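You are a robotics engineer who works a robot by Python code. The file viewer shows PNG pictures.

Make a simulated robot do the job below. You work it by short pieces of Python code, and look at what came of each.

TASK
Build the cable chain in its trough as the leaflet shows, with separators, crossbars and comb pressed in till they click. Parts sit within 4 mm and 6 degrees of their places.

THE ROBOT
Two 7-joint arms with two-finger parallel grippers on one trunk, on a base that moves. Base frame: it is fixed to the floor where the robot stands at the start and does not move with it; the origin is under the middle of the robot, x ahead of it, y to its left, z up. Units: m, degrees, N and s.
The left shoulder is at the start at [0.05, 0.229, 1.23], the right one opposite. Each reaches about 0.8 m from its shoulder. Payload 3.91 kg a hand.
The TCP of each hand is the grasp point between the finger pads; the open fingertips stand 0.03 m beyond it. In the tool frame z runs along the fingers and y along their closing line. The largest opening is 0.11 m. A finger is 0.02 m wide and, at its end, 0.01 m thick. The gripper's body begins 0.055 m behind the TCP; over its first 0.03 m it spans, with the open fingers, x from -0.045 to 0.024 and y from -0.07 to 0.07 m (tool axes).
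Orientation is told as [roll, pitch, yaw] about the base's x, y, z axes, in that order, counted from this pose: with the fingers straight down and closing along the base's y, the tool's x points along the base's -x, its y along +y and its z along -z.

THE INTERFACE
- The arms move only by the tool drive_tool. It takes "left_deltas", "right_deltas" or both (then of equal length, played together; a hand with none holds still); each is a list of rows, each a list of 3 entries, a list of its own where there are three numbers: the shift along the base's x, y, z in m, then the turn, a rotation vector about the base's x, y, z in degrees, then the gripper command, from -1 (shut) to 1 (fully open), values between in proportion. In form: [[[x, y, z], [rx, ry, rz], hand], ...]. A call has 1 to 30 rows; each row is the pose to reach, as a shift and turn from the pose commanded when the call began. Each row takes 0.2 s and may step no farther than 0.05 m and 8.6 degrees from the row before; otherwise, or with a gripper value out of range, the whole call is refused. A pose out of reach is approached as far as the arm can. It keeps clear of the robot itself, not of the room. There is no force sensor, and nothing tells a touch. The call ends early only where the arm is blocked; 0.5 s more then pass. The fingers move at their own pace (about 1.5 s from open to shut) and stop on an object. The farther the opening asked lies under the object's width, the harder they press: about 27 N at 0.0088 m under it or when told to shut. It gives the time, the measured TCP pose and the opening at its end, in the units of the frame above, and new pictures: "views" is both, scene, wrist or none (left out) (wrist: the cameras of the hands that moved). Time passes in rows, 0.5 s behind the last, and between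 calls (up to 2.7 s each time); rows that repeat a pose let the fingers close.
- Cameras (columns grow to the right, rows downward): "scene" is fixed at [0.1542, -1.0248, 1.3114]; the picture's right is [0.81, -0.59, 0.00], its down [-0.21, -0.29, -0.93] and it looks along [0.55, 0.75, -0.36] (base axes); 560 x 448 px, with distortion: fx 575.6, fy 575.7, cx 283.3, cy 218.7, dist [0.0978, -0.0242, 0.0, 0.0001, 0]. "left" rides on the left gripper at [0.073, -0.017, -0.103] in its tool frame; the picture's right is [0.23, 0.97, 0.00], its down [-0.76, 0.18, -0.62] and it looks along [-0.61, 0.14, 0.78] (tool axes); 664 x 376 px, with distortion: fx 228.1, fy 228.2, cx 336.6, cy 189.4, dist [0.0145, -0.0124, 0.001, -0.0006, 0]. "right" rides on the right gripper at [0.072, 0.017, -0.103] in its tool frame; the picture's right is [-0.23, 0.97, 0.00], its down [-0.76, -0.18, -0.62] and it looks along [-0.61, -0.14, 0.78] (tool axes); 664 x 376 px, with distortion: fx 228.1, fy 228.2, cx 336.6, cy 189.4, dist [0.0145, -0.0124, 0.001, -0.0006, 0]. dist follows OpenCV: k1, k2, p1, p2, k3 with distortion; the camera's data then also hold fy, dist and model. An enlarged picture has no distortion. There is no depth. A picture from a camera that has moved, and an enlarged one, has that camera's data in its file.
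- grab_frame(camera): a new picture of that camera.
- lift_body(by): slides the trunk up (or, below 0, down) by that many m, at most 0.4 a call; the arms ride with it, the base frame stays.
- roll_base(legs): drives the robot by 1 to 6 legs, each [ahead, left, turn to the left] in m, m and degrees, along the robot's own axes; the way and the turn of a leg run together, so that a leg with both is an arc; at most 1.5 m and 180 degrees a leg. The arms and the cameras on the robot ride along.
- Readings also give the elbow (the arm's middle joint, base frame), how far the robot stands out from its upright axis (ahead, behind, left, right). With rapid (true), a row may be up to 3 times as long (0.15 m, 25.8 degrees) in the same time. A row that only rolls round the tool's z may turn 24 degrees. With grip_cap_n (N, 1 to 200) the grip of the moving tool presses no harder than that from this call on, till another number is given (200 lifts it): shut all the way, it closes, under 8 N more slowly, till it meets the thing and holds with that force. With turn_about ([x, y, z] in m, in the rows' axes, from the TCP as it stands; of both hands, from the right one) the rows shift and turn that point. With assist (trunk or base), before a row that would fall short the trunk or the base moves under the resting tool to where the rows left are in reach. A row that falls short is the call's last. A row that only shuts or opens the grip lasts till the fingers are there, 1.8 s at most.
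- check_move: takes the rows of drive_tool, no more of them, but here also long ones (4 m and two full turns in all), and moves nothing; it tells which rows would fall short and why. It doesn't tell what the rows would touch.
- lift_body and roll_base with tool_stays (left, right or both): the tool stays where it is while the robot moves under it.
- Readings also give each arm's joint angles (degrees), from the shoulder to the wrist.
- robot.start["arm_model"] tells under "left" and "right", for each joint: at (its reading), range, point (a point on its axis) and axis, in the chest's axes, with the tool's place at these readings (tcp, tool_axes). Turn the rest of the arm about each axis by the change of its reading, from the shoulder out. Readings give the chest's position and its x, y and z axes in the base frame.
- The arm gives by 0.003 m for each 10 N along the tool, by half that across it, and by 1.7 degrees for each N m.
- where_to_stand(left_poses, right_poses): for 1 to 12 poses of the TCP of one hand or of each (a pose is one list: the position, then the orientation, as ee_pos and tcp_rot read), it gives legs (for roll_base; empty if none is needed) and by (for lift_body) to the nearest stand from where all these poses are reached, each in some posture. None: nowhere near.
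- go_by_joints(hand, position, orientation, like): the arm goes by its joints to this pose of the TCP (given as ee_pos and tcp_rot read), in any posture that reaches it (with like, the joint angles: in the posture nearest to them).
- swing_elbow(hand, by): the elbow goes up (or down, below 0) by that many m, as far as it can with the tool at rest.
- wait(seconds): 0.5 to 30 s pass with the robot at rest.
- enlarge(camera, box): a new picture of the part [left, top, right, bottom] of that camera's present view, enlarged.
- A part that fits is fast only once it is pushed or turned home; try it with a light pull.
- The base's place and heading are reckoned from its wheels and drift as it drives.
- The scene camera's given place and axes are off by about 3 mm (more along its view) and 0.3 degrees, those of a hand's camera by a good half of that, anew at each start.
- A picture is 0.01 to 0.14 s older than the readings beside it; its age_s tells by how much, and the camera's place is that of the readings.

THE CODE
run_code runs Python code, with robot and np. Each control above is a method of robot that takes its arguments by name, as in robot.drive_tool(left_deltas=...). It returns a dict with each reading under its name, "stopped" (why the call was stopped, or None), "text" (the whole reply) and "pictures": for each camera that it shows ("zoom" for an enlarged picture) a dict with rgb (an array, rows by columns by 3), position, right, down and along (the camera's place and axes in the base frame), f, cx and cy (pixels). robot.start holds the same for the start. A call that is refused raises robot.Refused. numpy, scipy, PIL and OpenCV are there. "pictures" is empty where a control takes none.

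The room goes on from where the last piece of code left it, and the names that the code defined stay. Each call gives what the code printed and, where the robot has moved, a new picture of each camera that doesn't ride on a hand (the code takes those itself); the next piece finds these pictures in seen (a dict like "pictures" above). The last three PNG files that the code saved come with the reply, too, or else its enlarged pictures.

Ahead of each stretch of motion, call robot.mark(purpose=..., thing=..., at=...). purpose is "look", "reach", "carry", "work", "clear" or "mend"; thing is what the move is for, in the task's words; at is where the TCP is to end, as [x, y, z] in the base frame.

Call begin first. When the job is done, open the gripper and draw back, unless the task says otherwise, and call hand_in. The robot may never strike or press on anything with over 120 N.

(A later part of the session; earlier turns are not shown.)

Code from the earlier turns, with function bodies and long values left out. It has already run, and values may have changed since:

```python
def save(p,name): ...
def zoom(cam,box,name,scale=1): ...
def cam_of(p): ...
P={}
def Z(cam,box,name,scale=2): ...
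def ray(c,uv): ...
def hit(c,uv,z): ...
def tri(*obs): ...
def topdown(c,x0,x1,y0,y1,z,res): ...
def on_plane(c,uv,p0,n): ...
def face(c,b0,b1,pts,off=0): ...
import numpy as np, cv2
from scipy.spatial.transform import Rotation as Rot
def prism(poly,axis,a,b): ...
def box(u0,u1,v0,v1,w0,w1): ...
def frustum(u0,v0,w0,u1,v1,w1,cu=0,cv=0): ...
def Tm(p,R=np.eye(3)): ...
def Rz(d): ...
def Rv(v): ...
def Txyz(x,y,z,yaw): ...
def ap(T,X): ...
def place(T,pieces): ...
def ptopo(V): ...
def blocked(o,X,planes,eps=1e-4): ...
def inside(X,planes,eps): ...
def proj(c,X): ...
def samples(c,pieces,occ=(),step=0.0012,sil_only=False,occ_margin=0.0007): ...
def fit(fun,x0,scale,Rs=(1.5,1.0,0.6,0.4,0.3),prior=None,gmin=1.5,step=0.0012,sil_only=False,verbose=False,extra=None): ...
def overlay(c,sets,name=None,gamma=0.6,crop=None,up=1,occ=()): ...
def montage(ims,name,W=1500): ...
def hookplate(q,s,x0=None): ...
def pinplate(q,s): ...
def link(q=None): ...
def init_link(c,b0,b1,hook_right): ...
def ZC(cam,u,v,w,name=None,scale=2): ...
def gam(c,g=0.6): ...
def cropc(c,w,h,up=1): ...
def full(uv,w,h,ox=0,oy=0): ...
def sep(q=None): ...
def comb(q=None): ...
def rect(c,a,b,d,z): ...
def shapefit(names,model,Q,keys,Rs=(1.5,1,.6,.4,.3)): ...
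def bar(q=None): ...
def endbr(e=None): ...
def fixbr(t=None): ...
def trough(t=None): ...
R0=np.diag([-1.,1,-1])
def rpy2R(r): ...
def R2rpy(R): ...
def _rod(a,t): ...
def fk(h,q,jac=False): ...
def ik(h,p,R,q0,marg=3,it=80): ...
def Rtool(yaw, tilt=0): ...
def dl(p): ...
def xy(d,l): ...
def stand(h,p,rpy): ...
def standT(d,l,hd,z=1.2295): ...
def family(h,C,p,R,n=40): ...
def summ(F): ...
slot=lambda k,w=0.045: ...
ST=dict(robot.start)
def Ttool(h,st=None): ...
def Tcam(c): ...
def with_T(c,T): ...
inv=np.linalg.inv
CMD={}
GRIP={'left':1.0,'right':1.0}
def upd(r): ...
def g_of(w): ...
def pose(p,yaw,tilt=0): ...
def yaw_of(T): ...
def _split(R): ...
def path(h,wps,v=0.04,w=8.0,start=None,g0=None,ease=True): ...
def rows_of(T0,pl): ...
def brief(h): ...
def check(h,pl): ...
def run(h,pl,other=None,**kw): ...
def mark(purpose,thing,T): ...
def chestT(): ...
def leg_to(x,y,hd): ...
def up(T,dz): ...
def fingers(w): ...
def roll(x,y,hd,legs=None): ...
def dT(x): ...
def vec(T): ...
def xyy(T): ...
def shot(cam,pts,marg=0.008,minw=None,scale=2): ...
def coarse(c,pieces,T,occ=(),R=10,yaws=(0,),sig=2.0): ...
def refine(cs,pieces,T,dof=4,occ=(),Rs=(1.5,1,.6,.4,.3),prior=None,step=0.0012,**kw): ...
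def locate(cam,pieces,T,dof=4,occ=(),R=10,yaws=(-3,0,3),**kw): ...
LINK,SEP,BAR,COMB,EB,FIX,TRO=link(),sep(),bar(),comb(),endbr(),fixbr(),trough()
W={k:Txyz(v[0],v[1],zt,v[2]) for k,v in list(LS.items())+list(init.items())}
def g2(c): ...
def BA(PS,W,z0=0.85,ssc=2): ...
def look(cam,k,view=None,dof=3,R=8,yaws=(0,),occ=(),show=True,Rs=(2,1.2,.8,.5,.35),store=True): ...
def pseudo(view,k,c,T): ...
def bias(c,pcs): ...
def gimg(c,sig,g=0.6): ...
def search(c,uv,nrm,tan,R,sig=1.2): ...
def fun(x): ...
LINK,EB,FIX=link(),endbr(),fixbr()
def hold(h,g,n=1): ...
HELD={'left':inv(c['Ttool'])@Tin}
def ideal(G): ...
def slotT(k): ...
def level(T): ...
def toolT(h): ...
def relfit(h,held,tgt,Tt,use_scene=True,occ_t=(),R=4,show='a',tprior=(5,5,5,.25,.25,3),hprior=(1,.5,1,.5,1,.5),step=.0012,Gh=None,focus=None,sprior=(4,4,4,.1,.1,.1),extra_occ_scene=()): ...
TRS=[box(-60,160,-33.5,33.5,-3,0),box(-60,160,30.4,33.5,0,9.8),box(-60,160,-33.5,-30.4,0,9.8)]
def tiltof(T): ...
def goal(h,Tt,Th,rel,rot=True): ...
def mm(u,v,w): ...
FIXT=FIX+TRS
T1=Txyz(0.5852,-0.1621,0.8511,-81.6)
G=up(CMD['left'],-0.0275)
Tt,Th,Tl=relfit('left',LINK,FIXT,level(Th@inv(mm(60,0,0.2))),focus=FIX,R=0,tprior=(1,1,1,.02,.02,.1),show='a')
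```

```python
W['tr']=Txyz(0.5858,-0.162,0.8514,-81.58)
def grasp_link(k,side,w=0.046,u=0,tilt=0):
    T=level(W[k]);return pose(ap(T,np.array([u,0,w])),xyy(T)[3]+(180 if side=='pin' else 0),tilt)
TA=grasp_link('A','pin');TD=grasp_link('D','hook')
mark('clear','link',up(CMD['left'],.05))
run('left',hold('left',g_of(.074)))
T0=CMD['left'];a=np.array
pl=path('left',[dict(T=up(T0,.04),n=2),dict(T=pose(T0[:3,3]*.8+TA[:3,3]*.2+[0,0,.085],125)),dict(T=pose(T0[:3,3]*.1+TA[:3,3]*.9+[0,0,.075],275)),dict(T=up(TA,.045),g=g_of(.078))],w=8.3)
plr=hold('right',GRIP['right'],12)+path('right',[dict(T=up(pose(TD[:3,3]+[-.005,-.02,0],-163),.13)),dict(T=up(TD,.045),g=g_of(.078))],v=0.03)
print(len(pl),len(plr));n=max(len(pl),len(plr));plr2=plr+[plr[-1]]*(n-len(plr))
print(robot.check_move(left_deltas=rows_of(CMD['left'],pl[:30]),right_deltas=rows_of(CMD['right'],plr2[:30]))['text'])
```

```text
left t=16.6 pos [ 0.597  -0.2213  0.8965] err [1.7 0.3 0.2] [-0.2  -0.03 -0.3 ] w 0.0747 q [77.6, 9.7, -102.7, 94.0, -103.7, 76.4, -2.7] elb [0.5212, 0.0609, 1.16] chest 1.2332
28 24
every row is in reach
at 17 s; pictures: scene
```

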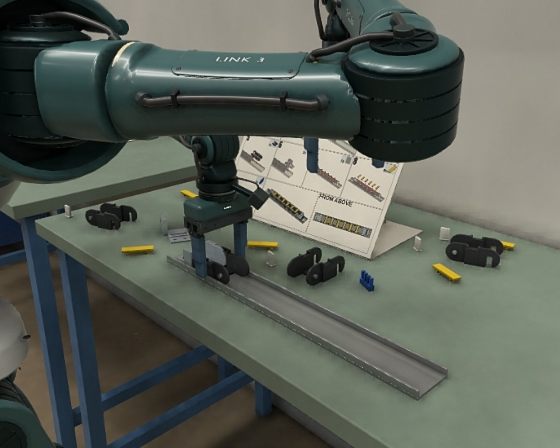

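```python
BV=[(Z('left',[400,0,664,376],None),chestT()),(Z('right',[0,0,330,260],None),chestT())]
mark('reach','link',up(TD,.045))
r=run('left',pl,other=plr,views='wrist');save(r['pictures']['right'],'right.png')
ims=[];look('right','D','rightM3',dof=4,R=5);look('left','A','leftM3',dof=4,R=5);montage(ims,'a')
Z('right',[130,120,530,376],'b');BV.append((P['b'],chestT()))
```

```text
left t=22.6 pos [0.5289 0.1351 0.9418] err [-0.7 -1.9  2.2] [-0.09 -0.05 -0.16] w 0.0785 q [75.5, 74.9, -93.1, 117.1, -101.4, 76.5, 154.2] elb [0.2782, 0.2929, 1.2075] chest 1.2315
right t=22.6 pos [ 0.735  -0.312   0.9407] err [-0.1  0.5  1.1] [-0.37 -0.17  0.13] w 0.0785 q [76.0, 30.5, -87.8, 85.0, -101.8, 84.2, 52.7] elb [0.5835, -0.5676, 1.1655] chest 1.2315
D [   0.7329   -0.3114    0.8486 -169.4257] moved [-2.2  1.2 -0. ] [0.   0.   0.01] [(846, 887, 0.145)]
   free z [   0.7329   -0.3114    0.8485 -169.4289] [(847, 887, 0.146)]
A [  0.5308   0.1337   0.8482 119.0638] moved [ 1.1 -3.3 -0.4] [ 0.   0.  -0.2] [(868, 903, 0.102)]
   free z [  0.5308   0.1337   0.8482 119.0621] [(862, 903, 0.099)]
at 23 s; pictures: scene, right.png, a.png, b.png
```

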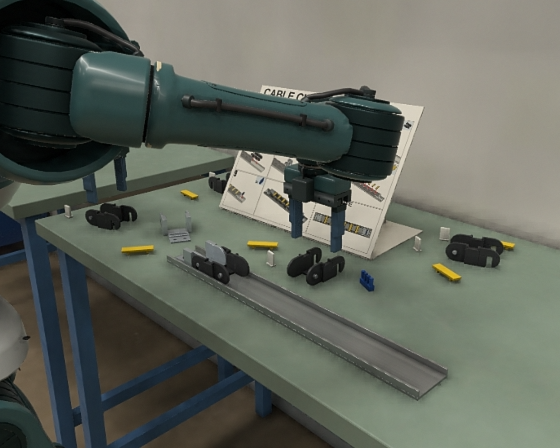

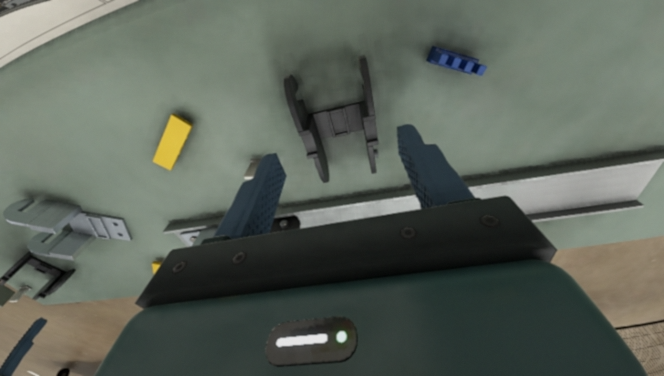

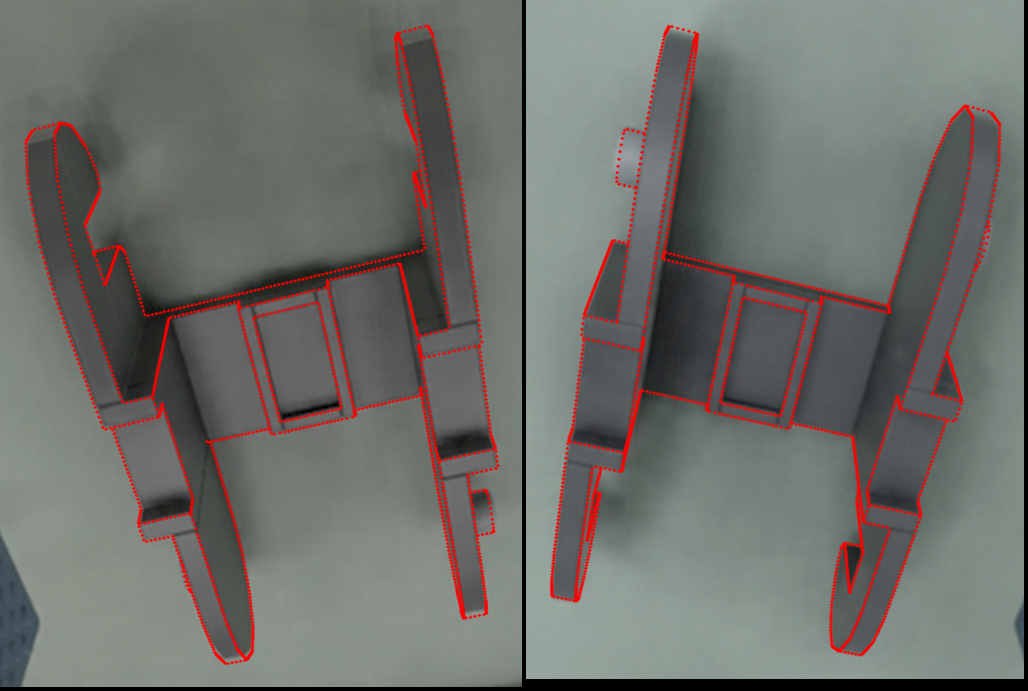

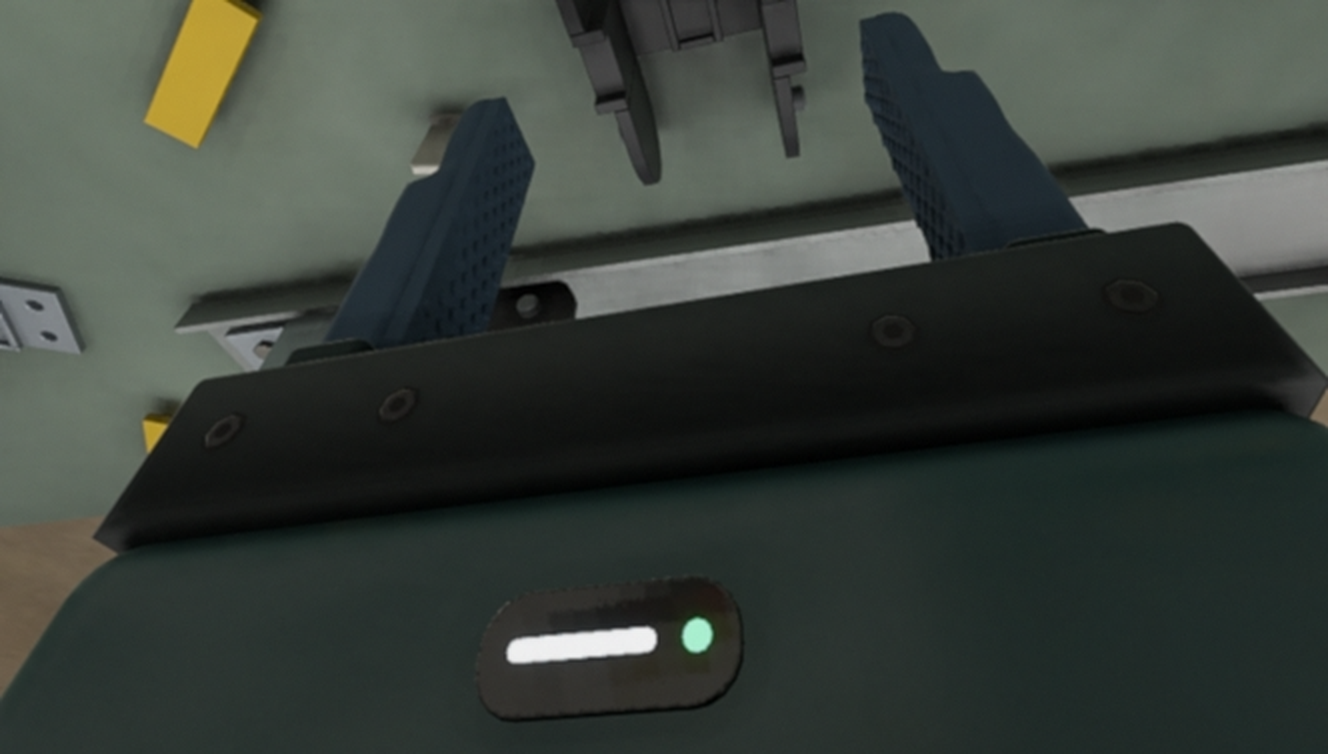

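```python
def corrected(h,Tdes):
    """command that brings the tool, as its camera places it, to Tdes (orientation as commanded nominally, yaw corrected)"""
    Tl=toolT(h);C=Tdes.copy();C[:3,3]=CMD[h][:3,3]+Tdes[:3,3]-Tl[:3,3]
    e=np.degrees(Rot.from_matrix(Tl[:3,:3]@CMD[h][:3,:3].T).as_rotvec())[2];C[:3,:3]=Rz(-e)@C[:3,:3];return C
def measure_held(h,model,G,prior=(2,.7,2,.5,1,.5),step=.0012,R=0):
    Tl=toolT(h);c=shot(h,place(Tl@G,model),0.005);T=c['Ttool']@G
    if R: T=coarse(c,model,T,c['occ'],R)
    T,info=refine(c,model,T,6,prior=prior,Rs=(1.5,1,.6,.4,.3),step=step);HELD[h]=inv(c['Ttool'])@T
    print('held',vec(inv(G)@HELD[h]).round(2),info);return overlay(c,[place(T,model)],crop=25,occ=c['occ'])
TA=grasp_link('A','pin');TD=grasp_link('D','hook');GA=inv(TA)@level(W['A']);GD=inv(TD)@level(W['D'])
mark('reach','link',TD)
run('right',path('right',[dict(T=corrected('right',TD),g=g_of(.074),n=3)]),other=path('left',[dict(T=corrected('left',TA),g=g_of(.074),n=3)]))
run('right',hold('right',-1.),other=hold('left',-1.))
montage([measure_held('right',LINK,GD),measure_held('left',LINK,GA)],'b')
def upright(Tobj,G):
    # tool pose for an object pose, without small lean errors
    T=Tobj@inv(G);y,ln=_split(T[:3,:3]);ln=np.where(np.abs(ln)<1.0,0,ln);return Tm(T[:3,3],Rz(y)@Rv(ln)@R0)
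Tg=upright(slotT(2),HELD['right']);T0=CMD['right'];mark('carry','link',Tg)
pl=path('right',[dict(T=up(T0,.045)),dict(T=pose((T0[:3,3]+Tg[:3,3])/2+[0,0,.065],-125)),dict(T=up(Tg,.040))],w=8.3);print(check('right',pl))
r=run('right',pl,views='wrist');save(r['pictures']['right'],'right.png')
```

```text
right t=23.9 pos [ 0.7333 -0.3131  0.8922] err [ 0.1  0.8 -1.9] [-0.39 -0.07  0.22] w 0.0743 q [71.8, 29.3, -89.7, 81.9, -104.9, 79.6, 51.8] elb [0.5795, -0.5646, 1.1427] chest 1.2315
left t=23.9 pos [0.5328 0.136  0.8921] err [2.1 0.8 0.9] [-0.17 -0.1  -0.05] w 0.0746 q [69.8, 71.7, -95.4, 112.9, -106.1, 69.9, 154.8] elb [0.2945, 0.2836, 1.1901] chest 1.2315
right t=24.9 pos [ 0.7332 -0.3132  0.8921] err [-0.   0.7 -2. ] [-0.3  -0.05 -0.08] w 0.0572 q [71.8, 29.3, -89.7, 81.9, -104.9, 79.6, 52.0] elb [0.5795, -0.5646, 1.1427] chest 1.2314
left t=24.9 pos [0.5328 0.136  0.892 ] err [2.1 0.8 0.8] [-0.17 -0.1  -0.05] w 0.0573 q [69.8, 71.7, -95.4, 112.8, -106.1, 69.9, 154.8] elb [0.2945, 0.2836, 1.1901] chest 1.2314
held [-0.1  -0.53  0.9  -0.19  0.07  0.37] [(755, 815, 0.125)]
held [ 0.09 -0.06  1.77  0.33  0.17 -0.13] [(786, 835, 0.081)]
every row is in reach
right t=28.2 pos [ 0.6028 -0.2808  0.9366] err [-1.  -0.1  0.1] [ 0.01 -0.1   0.05] w 0.0572 q [77.5, 32.3, -95.9, 111.8, -104.7, 82.2, -8.5] elb [0.5825, -0.5791, 1.1704] chest 1.2327
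at 28 s; pictures: scene, b.png, right.png
```

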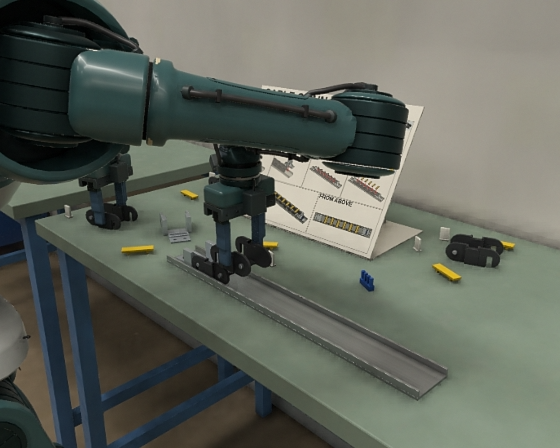

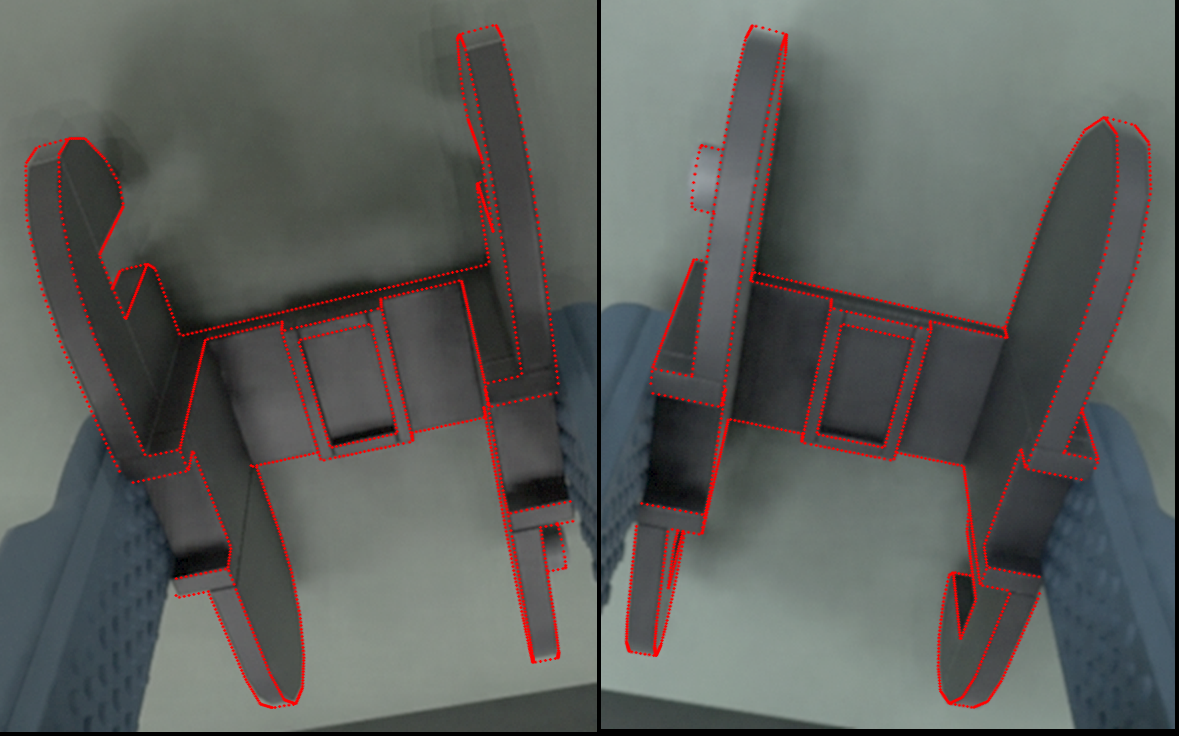

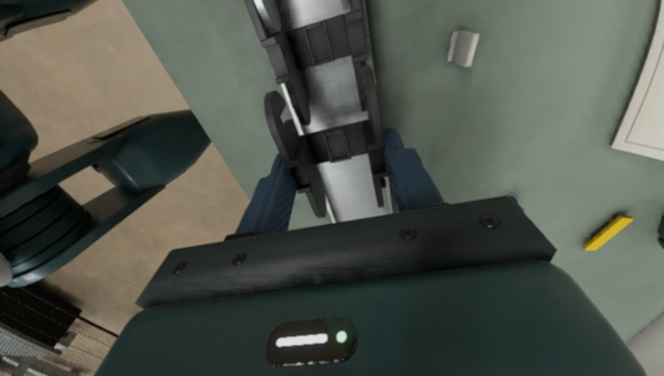

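```python
def relfit(h,held,tgt,Tt,use_scene=True,occ_t=(),R=4,show='a',tprior=(5,5,5,.03,.03,2),hprior=(1,.5,1,.5,1,.5),step=.0012,focus=None,sprior=(4,4,4,.1,.1,.1),rel=None,minw=150,up_=1,yaws=(0,)):
    Tl=toolT(h);Th=Tl@HELD[h]
    if rel is not None: Tt=level(Th@inv(rel))
    foc=place(Tt,focus if focus is not None else tgt)
    c=shot(h,place(Th,held)+foc,0.004,minw=minw);Tl=c['Ttool']
    Th,i0=refine(c,held,Th,6,prior=hprior,Rs=(1,.6,.4),step=step,occ=place(Tt,list(tgt)+list(occ_t)))
    if R:
        T2=coarse(c,tgt,Tt,c['occ']+place(Th,held)+place(Tt,occ_t),R,yaws);Tt=T2
    Tt,i1=refine(c,tgt,Tt,6,occ=place(Th,held)+place(Tt,occ_t),prior=tprior,Rs=(1.2,.8,.6,.4));x0=np.zeros(12);pr=list(hprior)+list(tprior)
    if use_scene:
        s=shot('scene',place(Th,held)+foc,0.008)
        both=place(inv(Tt)@Th,held)+list(tgt);T2=coarse(s,both,Tt,c['occ']+place(Tt,occ_t),8);s=with_T(s,Tm(Tt[:3,3]-T2[:3,3])@Tcam(s));s['occ']=c['occ'];x0=np.zeros(18);pr+=list(sprior);gimg(s,1.2);gimg(s,1.2,2.2)
    def fun(x):
        A=place(Th@dT(x[:6]),held);Tb=Tt@dT(x[6:12]);B=place(Tb,tgt);O=place(Tb,occ_t);out=[(c,A,c['occ']+B+O),(c,B,c['occ']+A+O)]
        if use_scene:
            s2=with_T(s,Tt@dT(x[12:])@inv(Tt)@Tcam(s));out+=[(s2,A,s['occ']+B+O),(s2,B,s['occ']+A+O)]
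        return out
    x,info,sd=fit(fun,x0,1,Rs=(1.2,.8,.5,.35,.3) if use_scene else (.5,.35,.3),prior=pr,step=step)
    if show:
        F=fun(x);montage([overlay2(F[i:i+2],up_ if i==0 else 1) for i in range(0,len(F),2)],show,2000)
    Th2,Tt2=Th@dT(x[:6]),Tt@dT(x[6:12]);print('fit',info,'\n hand only',vec(inv(Tt)@Th).round(2),'\n both     ',vec(inv(Tt2)@Th2).round(2),' slip',vec(inv(HELD[h])@inv(Tl)@Th2).round(2),'\n target',xyy(Tt2))
    global lastc;lastc=c
    return Tt2,Th2,Tl
def overlay2(F,up=1):
    c=F[0][0];im=gam(c)
    if up!=1: im=cv2.resize(im,None,fx=up,fy=up,interpolation=cv2.INTER_CUBIC)
    im=np.ascontiguousarray(im);allv=[]
    for (c,pcs,occ),col in zip(F,[(255,0,0),(0,255,255),(255,0,255)]):
        I,J,T,SIL=samples(c,pcs,occ,0.0008);V=np.vstack(pcs)
        if len(I)==0:continue
        uv=(proj(c,V[I]+(V[J]-V[I])*T[:,None])+.5)*up-.5;allv.append(uv)
        for p in uv: cv2.circle(im,(int(round(p[0]*16)),int(round(p[1]*16))),13,col,-1,cv2.LINE_AA,4)
    a=np.vstack(allv);x0,y0=np.maximum(a.min(0)-25,0).astype(int);x1,y1=(a.max(0)+25).astype(int);return im[y0:y1,x0:x1]
def walls(Tt,Th,held,occ_t,u0=-40,u1=130,show='b'):
    """trough centre line relative to the target link, in the last hand picture"""
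    M=[box(u0,u1,30.4,33.5,-3,9.8),box(u0,u1,-33.5,-30.4,-3,9.8)];occ=lastc['occ']+place(Th,held)+place(Tt,occ_t)
    T0=Tt@Txyz(0,0,0,xyy(W['tr'])[3]-xyy(Tt)[3]);T,info=refine(lastc,M,T0,prior=[0,3,0,0,0,.5],occ=occ,Rs=(1,.7,.5,.4))
    print('trough line vs target',vec(inv(Tt)@T).round(2),info,xyy(T)[3])
    if show: montage([overlay2([(lastc,place(T,M),occ)])],show)
    return T
def ctx(k):
    # things round link k, in its own frame
    return place(mm(-60*k,0,0),TRO)+place(mm(-60,0,0),FIX if k==1 else LINK)
Tt,Th,Tl=relfit('right',LINK,LINK,slotT(1),occ_t=ctx(1))
Tw=walls(Tt,Th,LINK,LINK+ctx(1)[3:])
```

```text
fit [(789, 822, 0.127), (489, 504, 0.166), (627, 650, 0.099), (236, 247, 0.076)] 
 hand only [58.18 -1.74 39.69  0.24 -0.14 -0.47] 
 both      [58.21 -1.82 39.28  0.06  0.09 -0.49]  slip [ 0.18 -0.15 -0.45  0.1  -0.23  0.05] 
 target [  0.5949  -0.2222   0.8514 -81.06  ]
trough line vs target [-0.   -0.05 -0.    0.   -0.   -0.7 ] [(74, 102, 0.097)] -81.7587625419343
at 28 s; pictures: a.png, b.png
```

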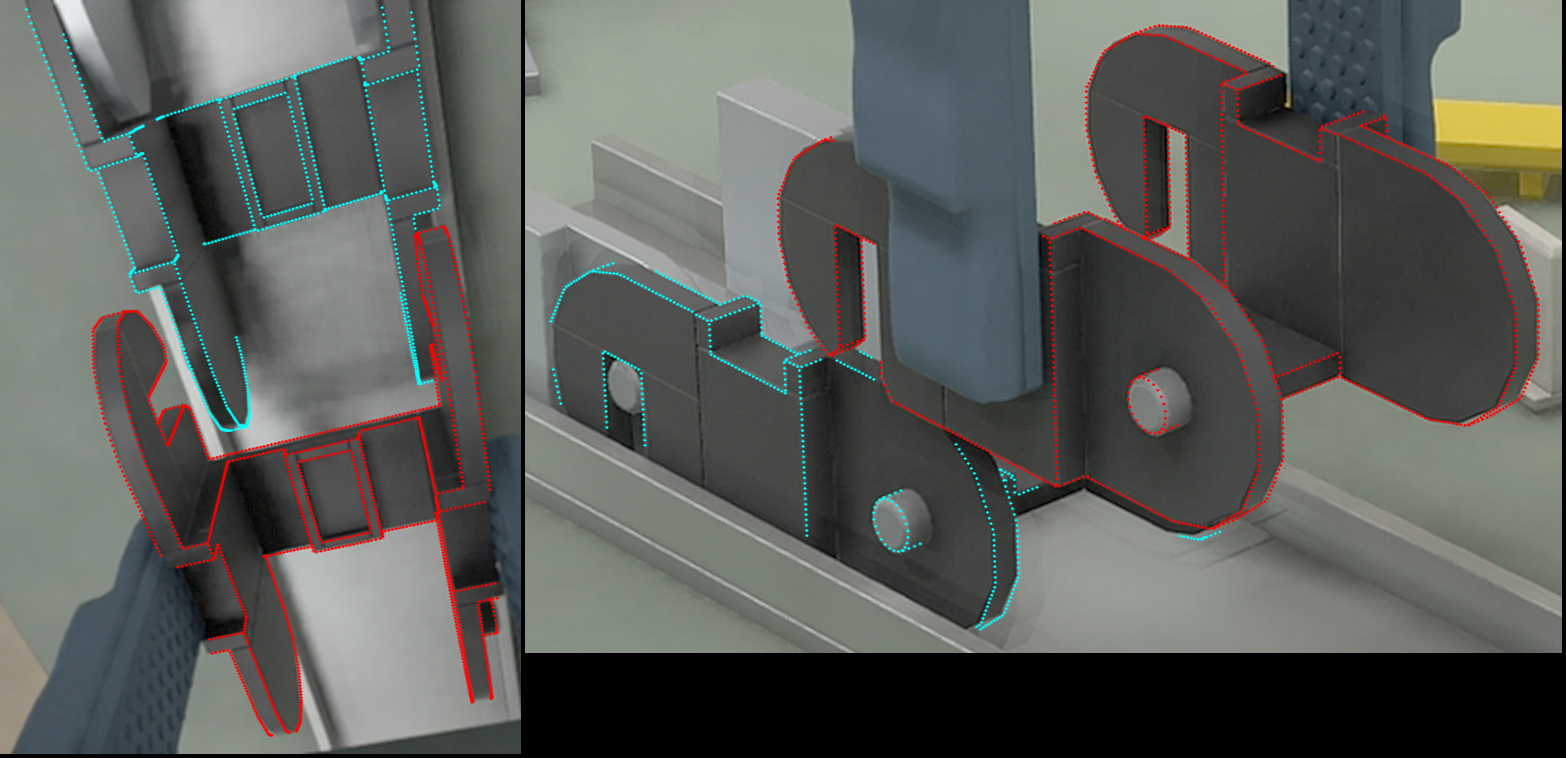

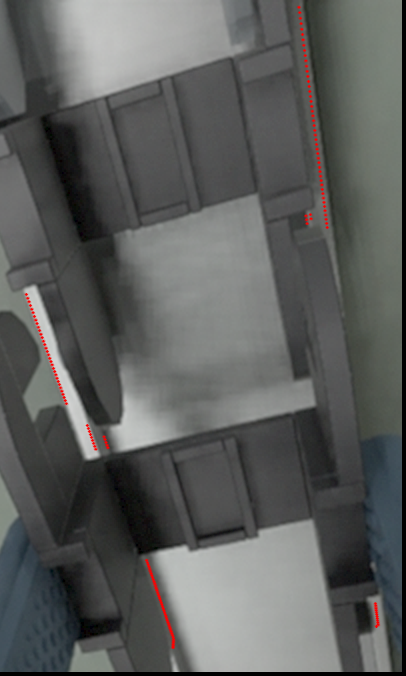

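```python
def joint(dyaw,w,du=0,dv=0): return mm(30+du,dv,w)@Txyz(0,0,0,dyaw)@mm(30,0,0)
G=goal('right',Tt,Th,joint(-.4,37.0),rot='yaw');print((G-CMD['right'])[:3,3]*1000)
r=run('right',path('right',[dict(T=G,n=2)]))
Tt,Th,Tl=relfit('right',LINK,LINK,None,occ_t=ctx(1),rel=joint(-.4,37.0),R=1.5);print('joint err',vec(inv(joint(-.4,0))@inv(Tt)@Th).round(2))
```

```text
[ 1.873  -1.5161 -2.2743]
right t=28.8 pos [ 0.6053 -0.283   0.9347] err [-0.3 -0.8  0.5] [ 0.03 -0.2  -0.05] w 0.0572 q [77.4, 32.5, -96.0, 111.4, -104.8, 82.0, -9.0] elb [0.5808, -0.5811, 1.1736] chest 1.2327
fit [(798, 824, 0.126), (494, 509, 0.153), (621, 650, 0.093), (237, 243, 0.084)] 
 hand only [59.73 -0.36 38.55  0.35 -0.1  -0.1 ] 
 both      [59.82 -0.48 38.16  0.21  0.02 -0.17]  slip [ 0.26 -0.11 -0.56  0.28 -0.26  0.09] 
 target [  0.597   -0.2219   0.8501 -81.2854]
joint err [-0.18 -0.27 38.16  0.21  0.02  0.23]
at 29 s; pictures: scene, a.png
```

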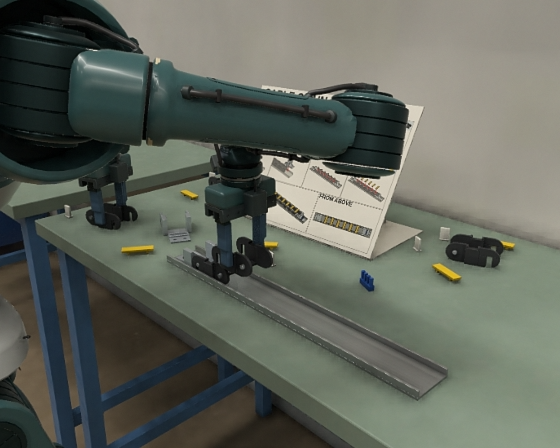

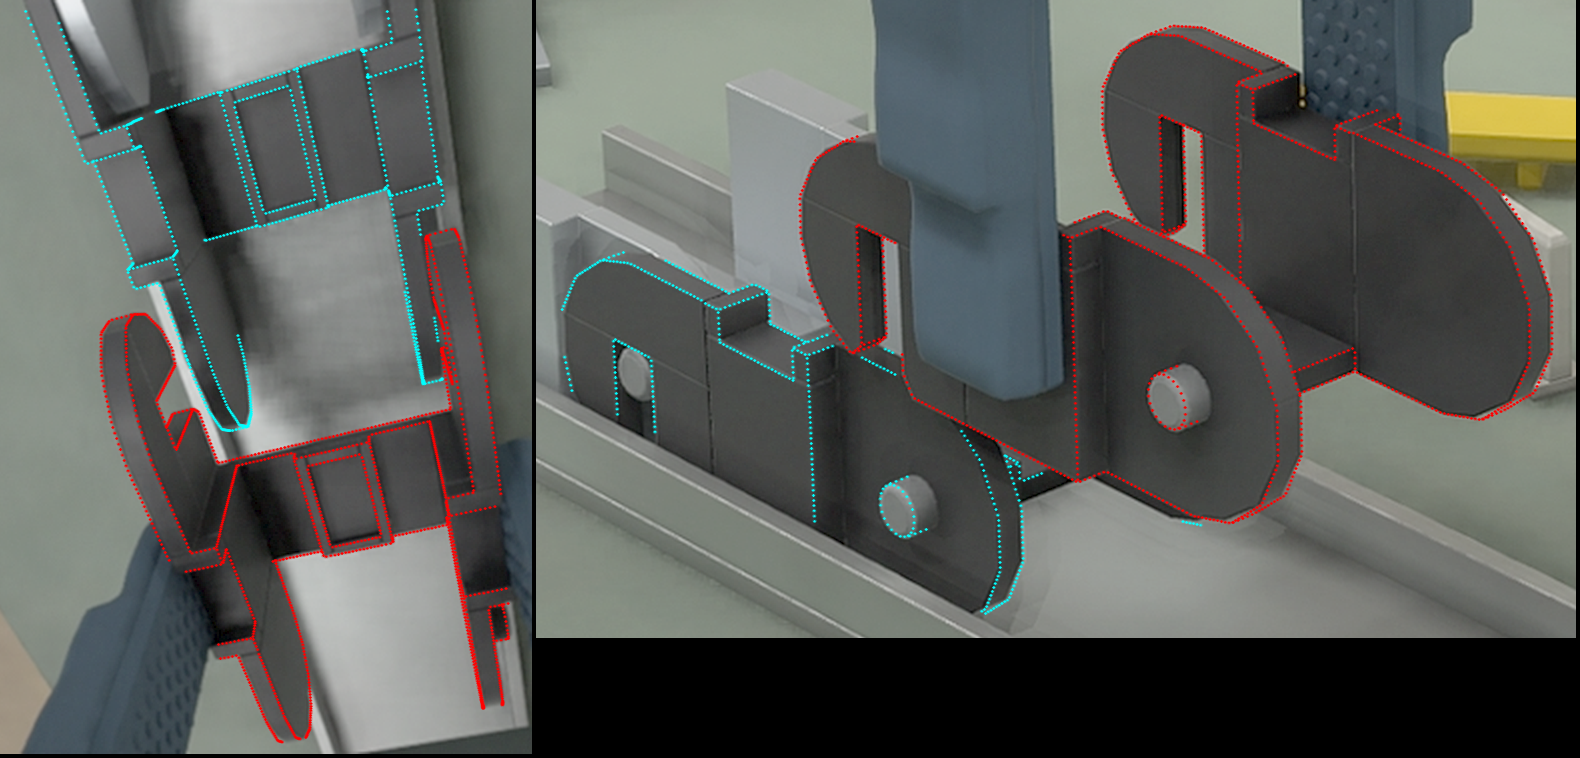

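```python
def lower_link(h,model,Tt,Th,k,dyaw,use_scene=True,tgt=None):
    w0=vec(inv(Tt)@Th)[2];G=goal(h,Tt,Th,joint(dyaw,w0-.5),rot='yaw');G2=goal(h,Tt,Th,joint(dyaw,26),rot='yaw');mark('carry','link',up(G2,-.026))
    run(h,[(G,GRIP[h])]+path(h,[dict(T=G2,n=2)],start=G))
    Tt,Th,Tl=relfit(h,model,LINK,None,occ_t=ctx(k-1),rel=joint(dyaw,26.3),R=1.2,use_scene=use_scene,show='b')
    e=vec(inv(joint(dyaw,0))@inv(Tt)@Th);sl=vec(inv(HELD[h])@inv(Tl)@Th);print('joint err',e.round(2))
    if e[2]>28.5 or abs(e[4])>1.5 or abs(e[3])>1.2 or abs(e[0])>1.2: print('NOT ENGAGED');return False
    G=CMD[h].copy();G[:3,3]+=-Tt[:3,0]*e[0]/1000*.7+np.array([0,0,-(e[2]+.3)/1000])
    run(h,path(h,[dict(T=G,n=4)]))
    Tt,Th,Tl=relfit(h,model,LINK,None,occ_t=ctx(k-1),rel=joint(dyaw,0),R=0,use_scene=use_scene,tprior=(1,1,1,.03,.03,.5),show='a');return True
lower_link('right',LINK,Tt,Th,2,-.4)
```

```text
right t=29.7 pos [ 0.6059 -0.2814  0.9217] err [-0.   0.9 -0.4] [ 0.03 -0.2   0.18] w 0.0572 q [76.2, 32.1, -96.8, 110.3, -106.3, 80.9, -9.3] elb [0.5805, -0.5787, 1.1659] chest 1.2327
fit [(730, 760, 0.138), (481, 490, 0.158), (595, 613, 0.105), (237, 241, 0.075)] 
 hand only [59.46  0.05 25.77  0.33 -0.1  -0.64] 
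 both      [59.6  -0.11 25.1   0.1   0.05 -0.65]  slip [ 0.31 -0.2  -0.73  0.1  -0.18  0.13] 
 target [  0.5963  -0.2219   0.8507 -80.668 ]
joint err [-0.4   0.1  25.1   0.1   0.05 -0.25]
right t=30.9 pos [ 0.6064 -0.2821  0.8977] err [0.4 0.5 1. ] [ 0.03 -0.2   0.18] w 0.0572 q [73.7, 31.5, -98.4, 108.4, -109.0, 78.7, -9.6] elb [0.5784, -0.576, 1.1508] chest 1.2327
fit [(565, 580, 0.156), (421, 464, 0.146), (433, 451, 0.097), (223, 228, 0.057)] 
 hand only [59.9   0.07  1.72 -0.15  0.08 -0.09] 
 both      [60.12  0.05  1.09 -0.19  0.14  0.09]  slip [ 0.14 -0.15 -0.41 -0.18 -0.11  0.07] 
 target [  0.5955  -0.2215   0.8507 -81.6147]
at 31 s; pictures: scene, b.png, a.png
```

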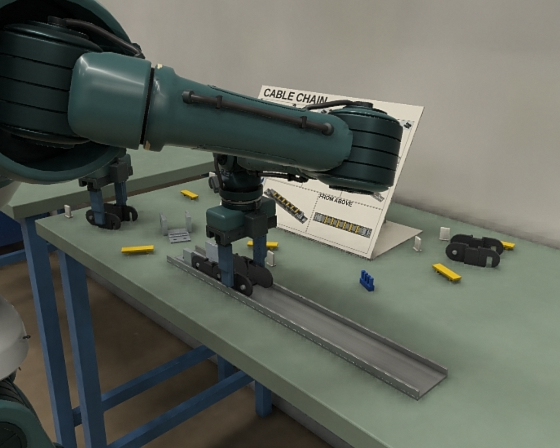

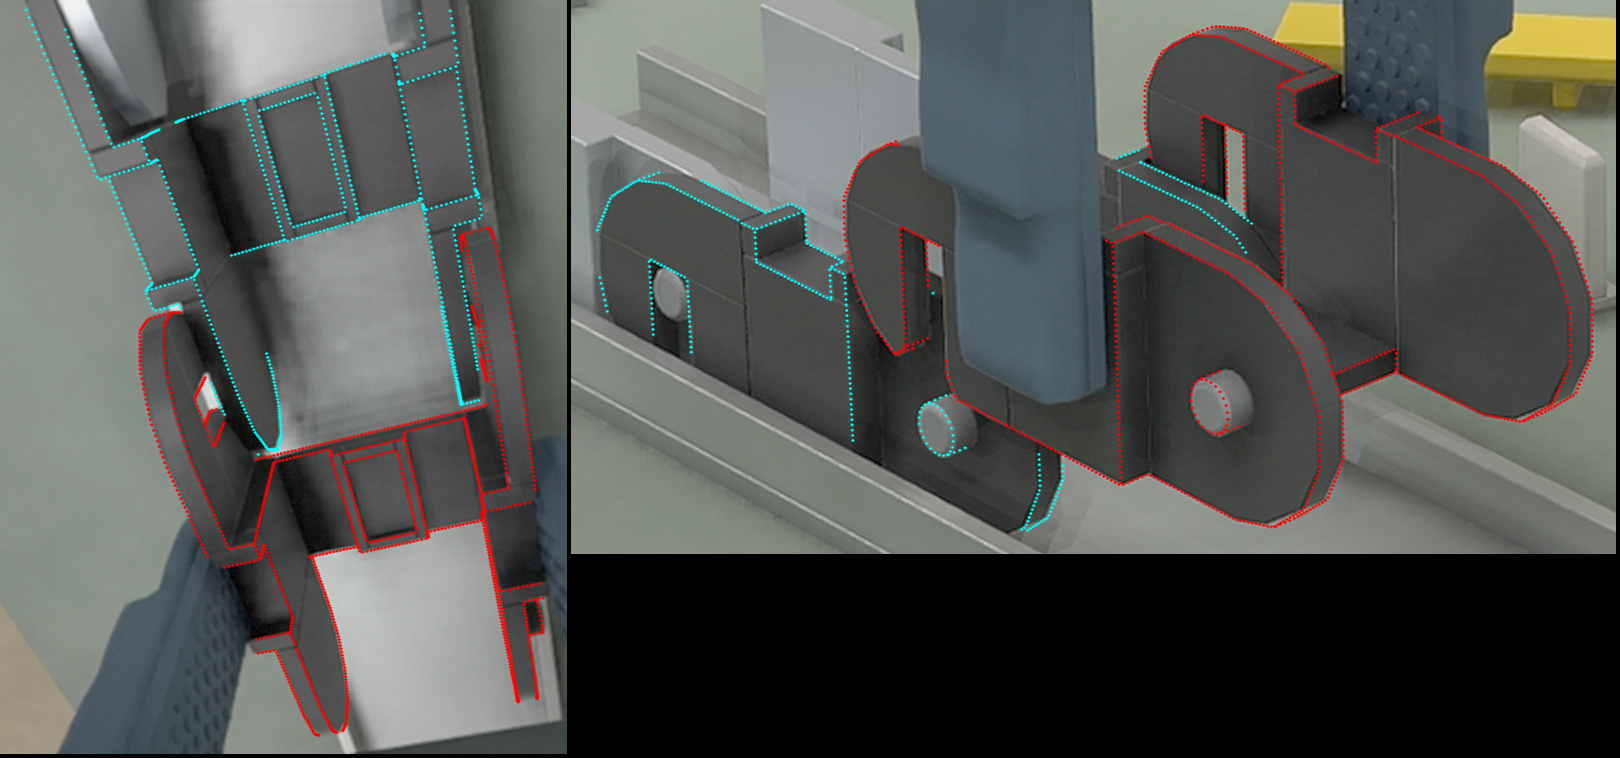

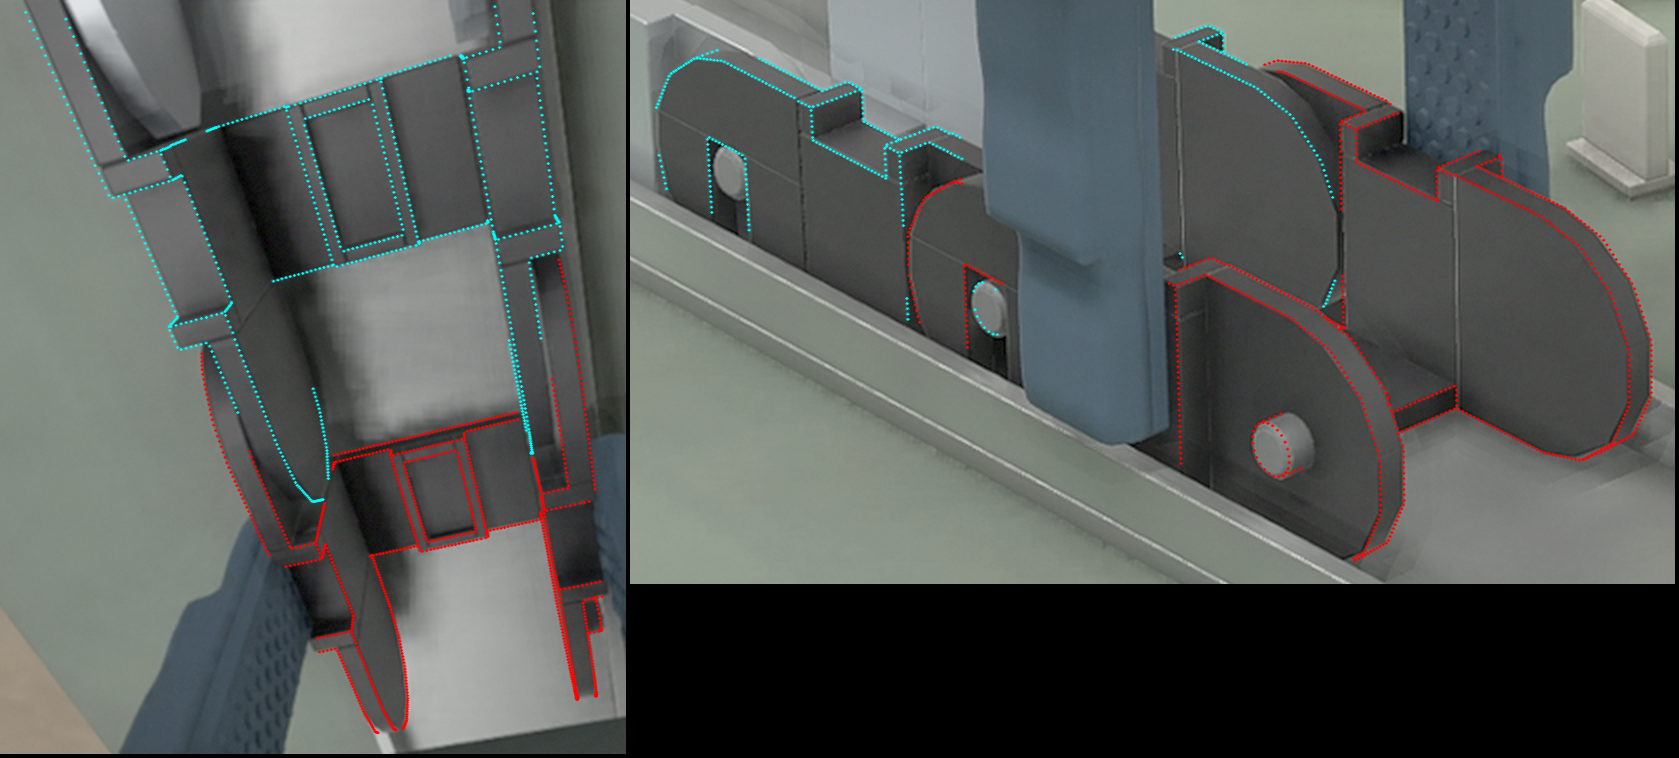

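```python
def set_down(h,dz,w=.074,thing='link'):
    G=up(CMD[h],-dz);mark('clear',thing,up(G,.05));run(h,([(G,GRIP[h])] if dz>2e-4 else [])+[(G,GRIP[h] if False else g_of(w))])
G=up(CMD['right'],-.0012);mark('clear','link',up(G,.05))
run('right',[(G,-1.),(G,-1.),(G,g_of(.074))])
T0=CMD['right'];plr=path('right',[dict(T=up(T0,.045),n=2),dict(T=pose([.61,-.40,1.05],-115)),dict(T=pose([.61,-.58,1.12],-170),g=g_of(.08))],w=8.3)
Tg=upright(slotT(3),HELD['left']);T0=CMD['left'];mark('carry','link',Tg)
pl=path('left',[dict(T=up(T0,.05),n=2),dict(T=pose(T0[:3,3]*.85+Tg[:3,3]*.15+[0,0,.08],270)),dict(T=pose(T0[:3,3]*.12+Tg[:3,3]*.88+[0,0,.065],115)),dict(T=up(Tg,.041))],w=8.4)
print(len(pl),len(plr));plr2=plr+[plr[-1]]*(len(pl)-len(plr))
t_=robot.check_move(left_deltas=rows_of(CMD['left'],pl[:30]),right_deltas=rows_of(CMD['right'],plr2[:30]))['text'];print(t_)
if t_.startswith('every'):
    run('left',pl,other=plr)
    Tt,Th,Tl=relfit('left',LINK,LINK,slotT(2),occ_t=ctx(2));Tw=walls(Tt,Th,LINK,LINK+ctx(2)[3:])
```

```text
right t=31.8 pos [ 0.606  -0.2815  0.8942] err [ 0.   1.1 -1.3] [-0.07 -0.21  0.18] w 0.0742 q [73.4, 31.3, -98.6, 108.2, -109.6, 78.5, -9.5] elb [0.5796, -0.5741, 1.1493] chest 1.2326
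28 15
every row is in reach
left t=38.0 pos [ 0.6124 -0.3398  0.9379] err [-0.  -0.   1.3] [ 0.11 -0.08 -0.05] w 0.0573 q [80.6, -11.6, -98.9, 73.9, -97.1, 80.9, -3.3] elb [0.5332, -0.0563, 1.1771] chest 1.2299
right t=38.0 pos [ 0.6085 -0.58    1.1196] err [-1.5  0.  -0.4] [ 0.12 -0.08  0.  ] w 0.0802 q [92.0, 85.3, -76.3, 119.8, -81.8, 103.5, 34.1] elb [0.3865, -0.7648, 1.2351] chest 1.2299
fit [(747, 835, 0.118), (328, 365, 0.161), (641, 659, 0.101), (259, 268, 0.08)] 
 hand only [60.17 -1.   41.9   0.41  0.02  0.09] 
 both      [60.17 -1.73 41.91  0.31 -0.02 -0.39]  slip [ 0.06 -0.15  0.16 -0.16 -0.17 -0.06] 
 target [  0.6044  -0.2792   0.8514 -81.2406]
trough line vs target [ 0.    0.77  0.   -0.   -0.   -1.09] [(81, 138, 0.11)] -82.32836539965663
at 38 s; pictures: scene, a.png, b.png
```

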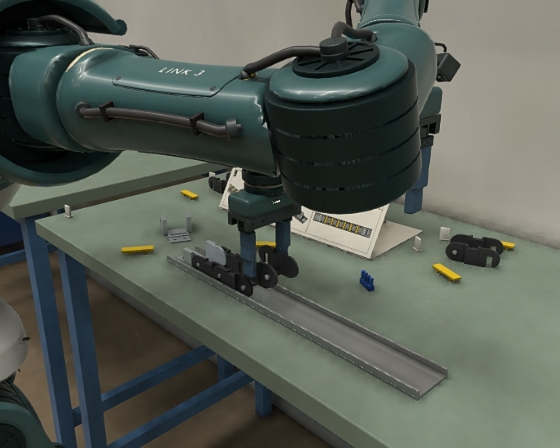

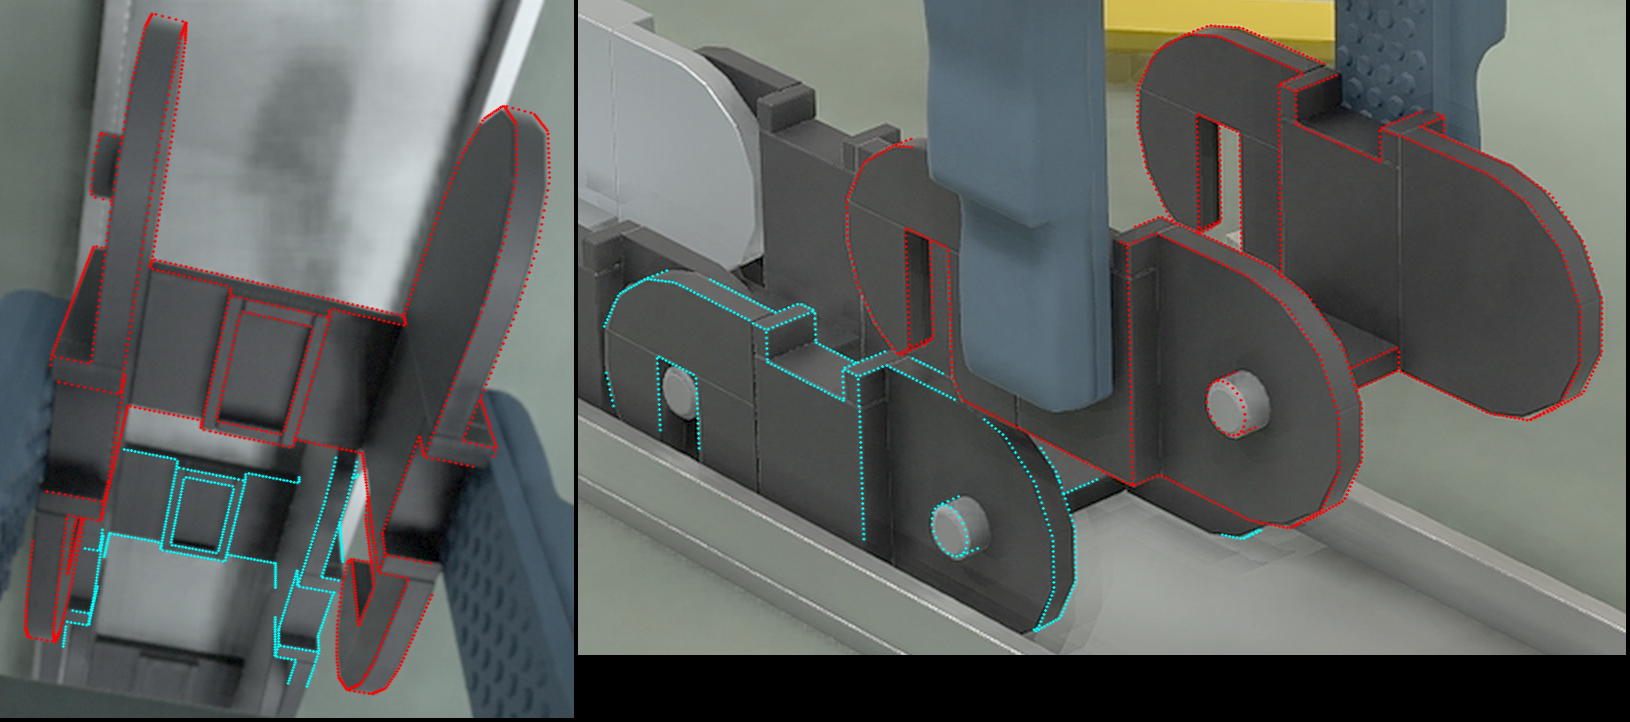

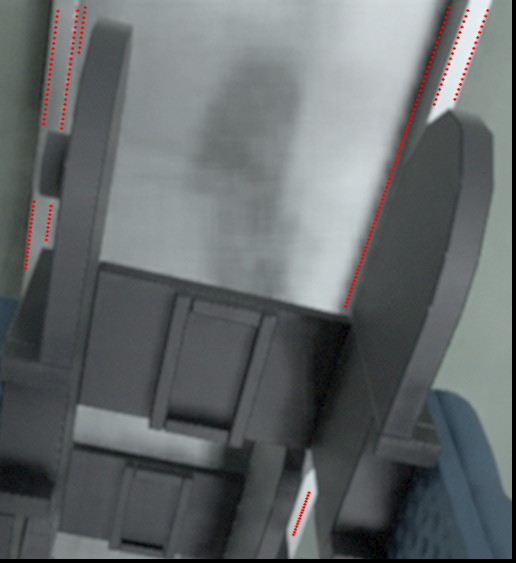

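```python
Tt2,Th2,Tl=relfit('left',LINK,LINK,Tt,occ_t=ctx(2),use_scene=False,R=0,up_=2)
print(vec(inv(joint(0,0))@inv(Tt2)@Th2@mm(-30,0,0)), vec(inv(joint(0,0))@inv(Tt)@Th@mm(-30,0,0)))
```

```text
fit [(749, 835, 0.116), (333, 369, 0.165)] 
 hand only [60.3  -1.15 42.08  0.4   0.06 -0.03] 
 both      [60.47 -1.36 42.28  0.42  0.09 -0.23]  slip [ 0.02 -0.13  0.13 -0.05 -0.07 -0.07] 
 target [  0.6042  -0.2789   0.8509 -81.4061]
[-29.5305  -1.2359  42.3231   0.4231   0.0858  -0.2325] [-29.8333  -1.5227  41.8986   0.3119  -0.0198  -0.391 ]
at 38 s; pictures: a.png
```

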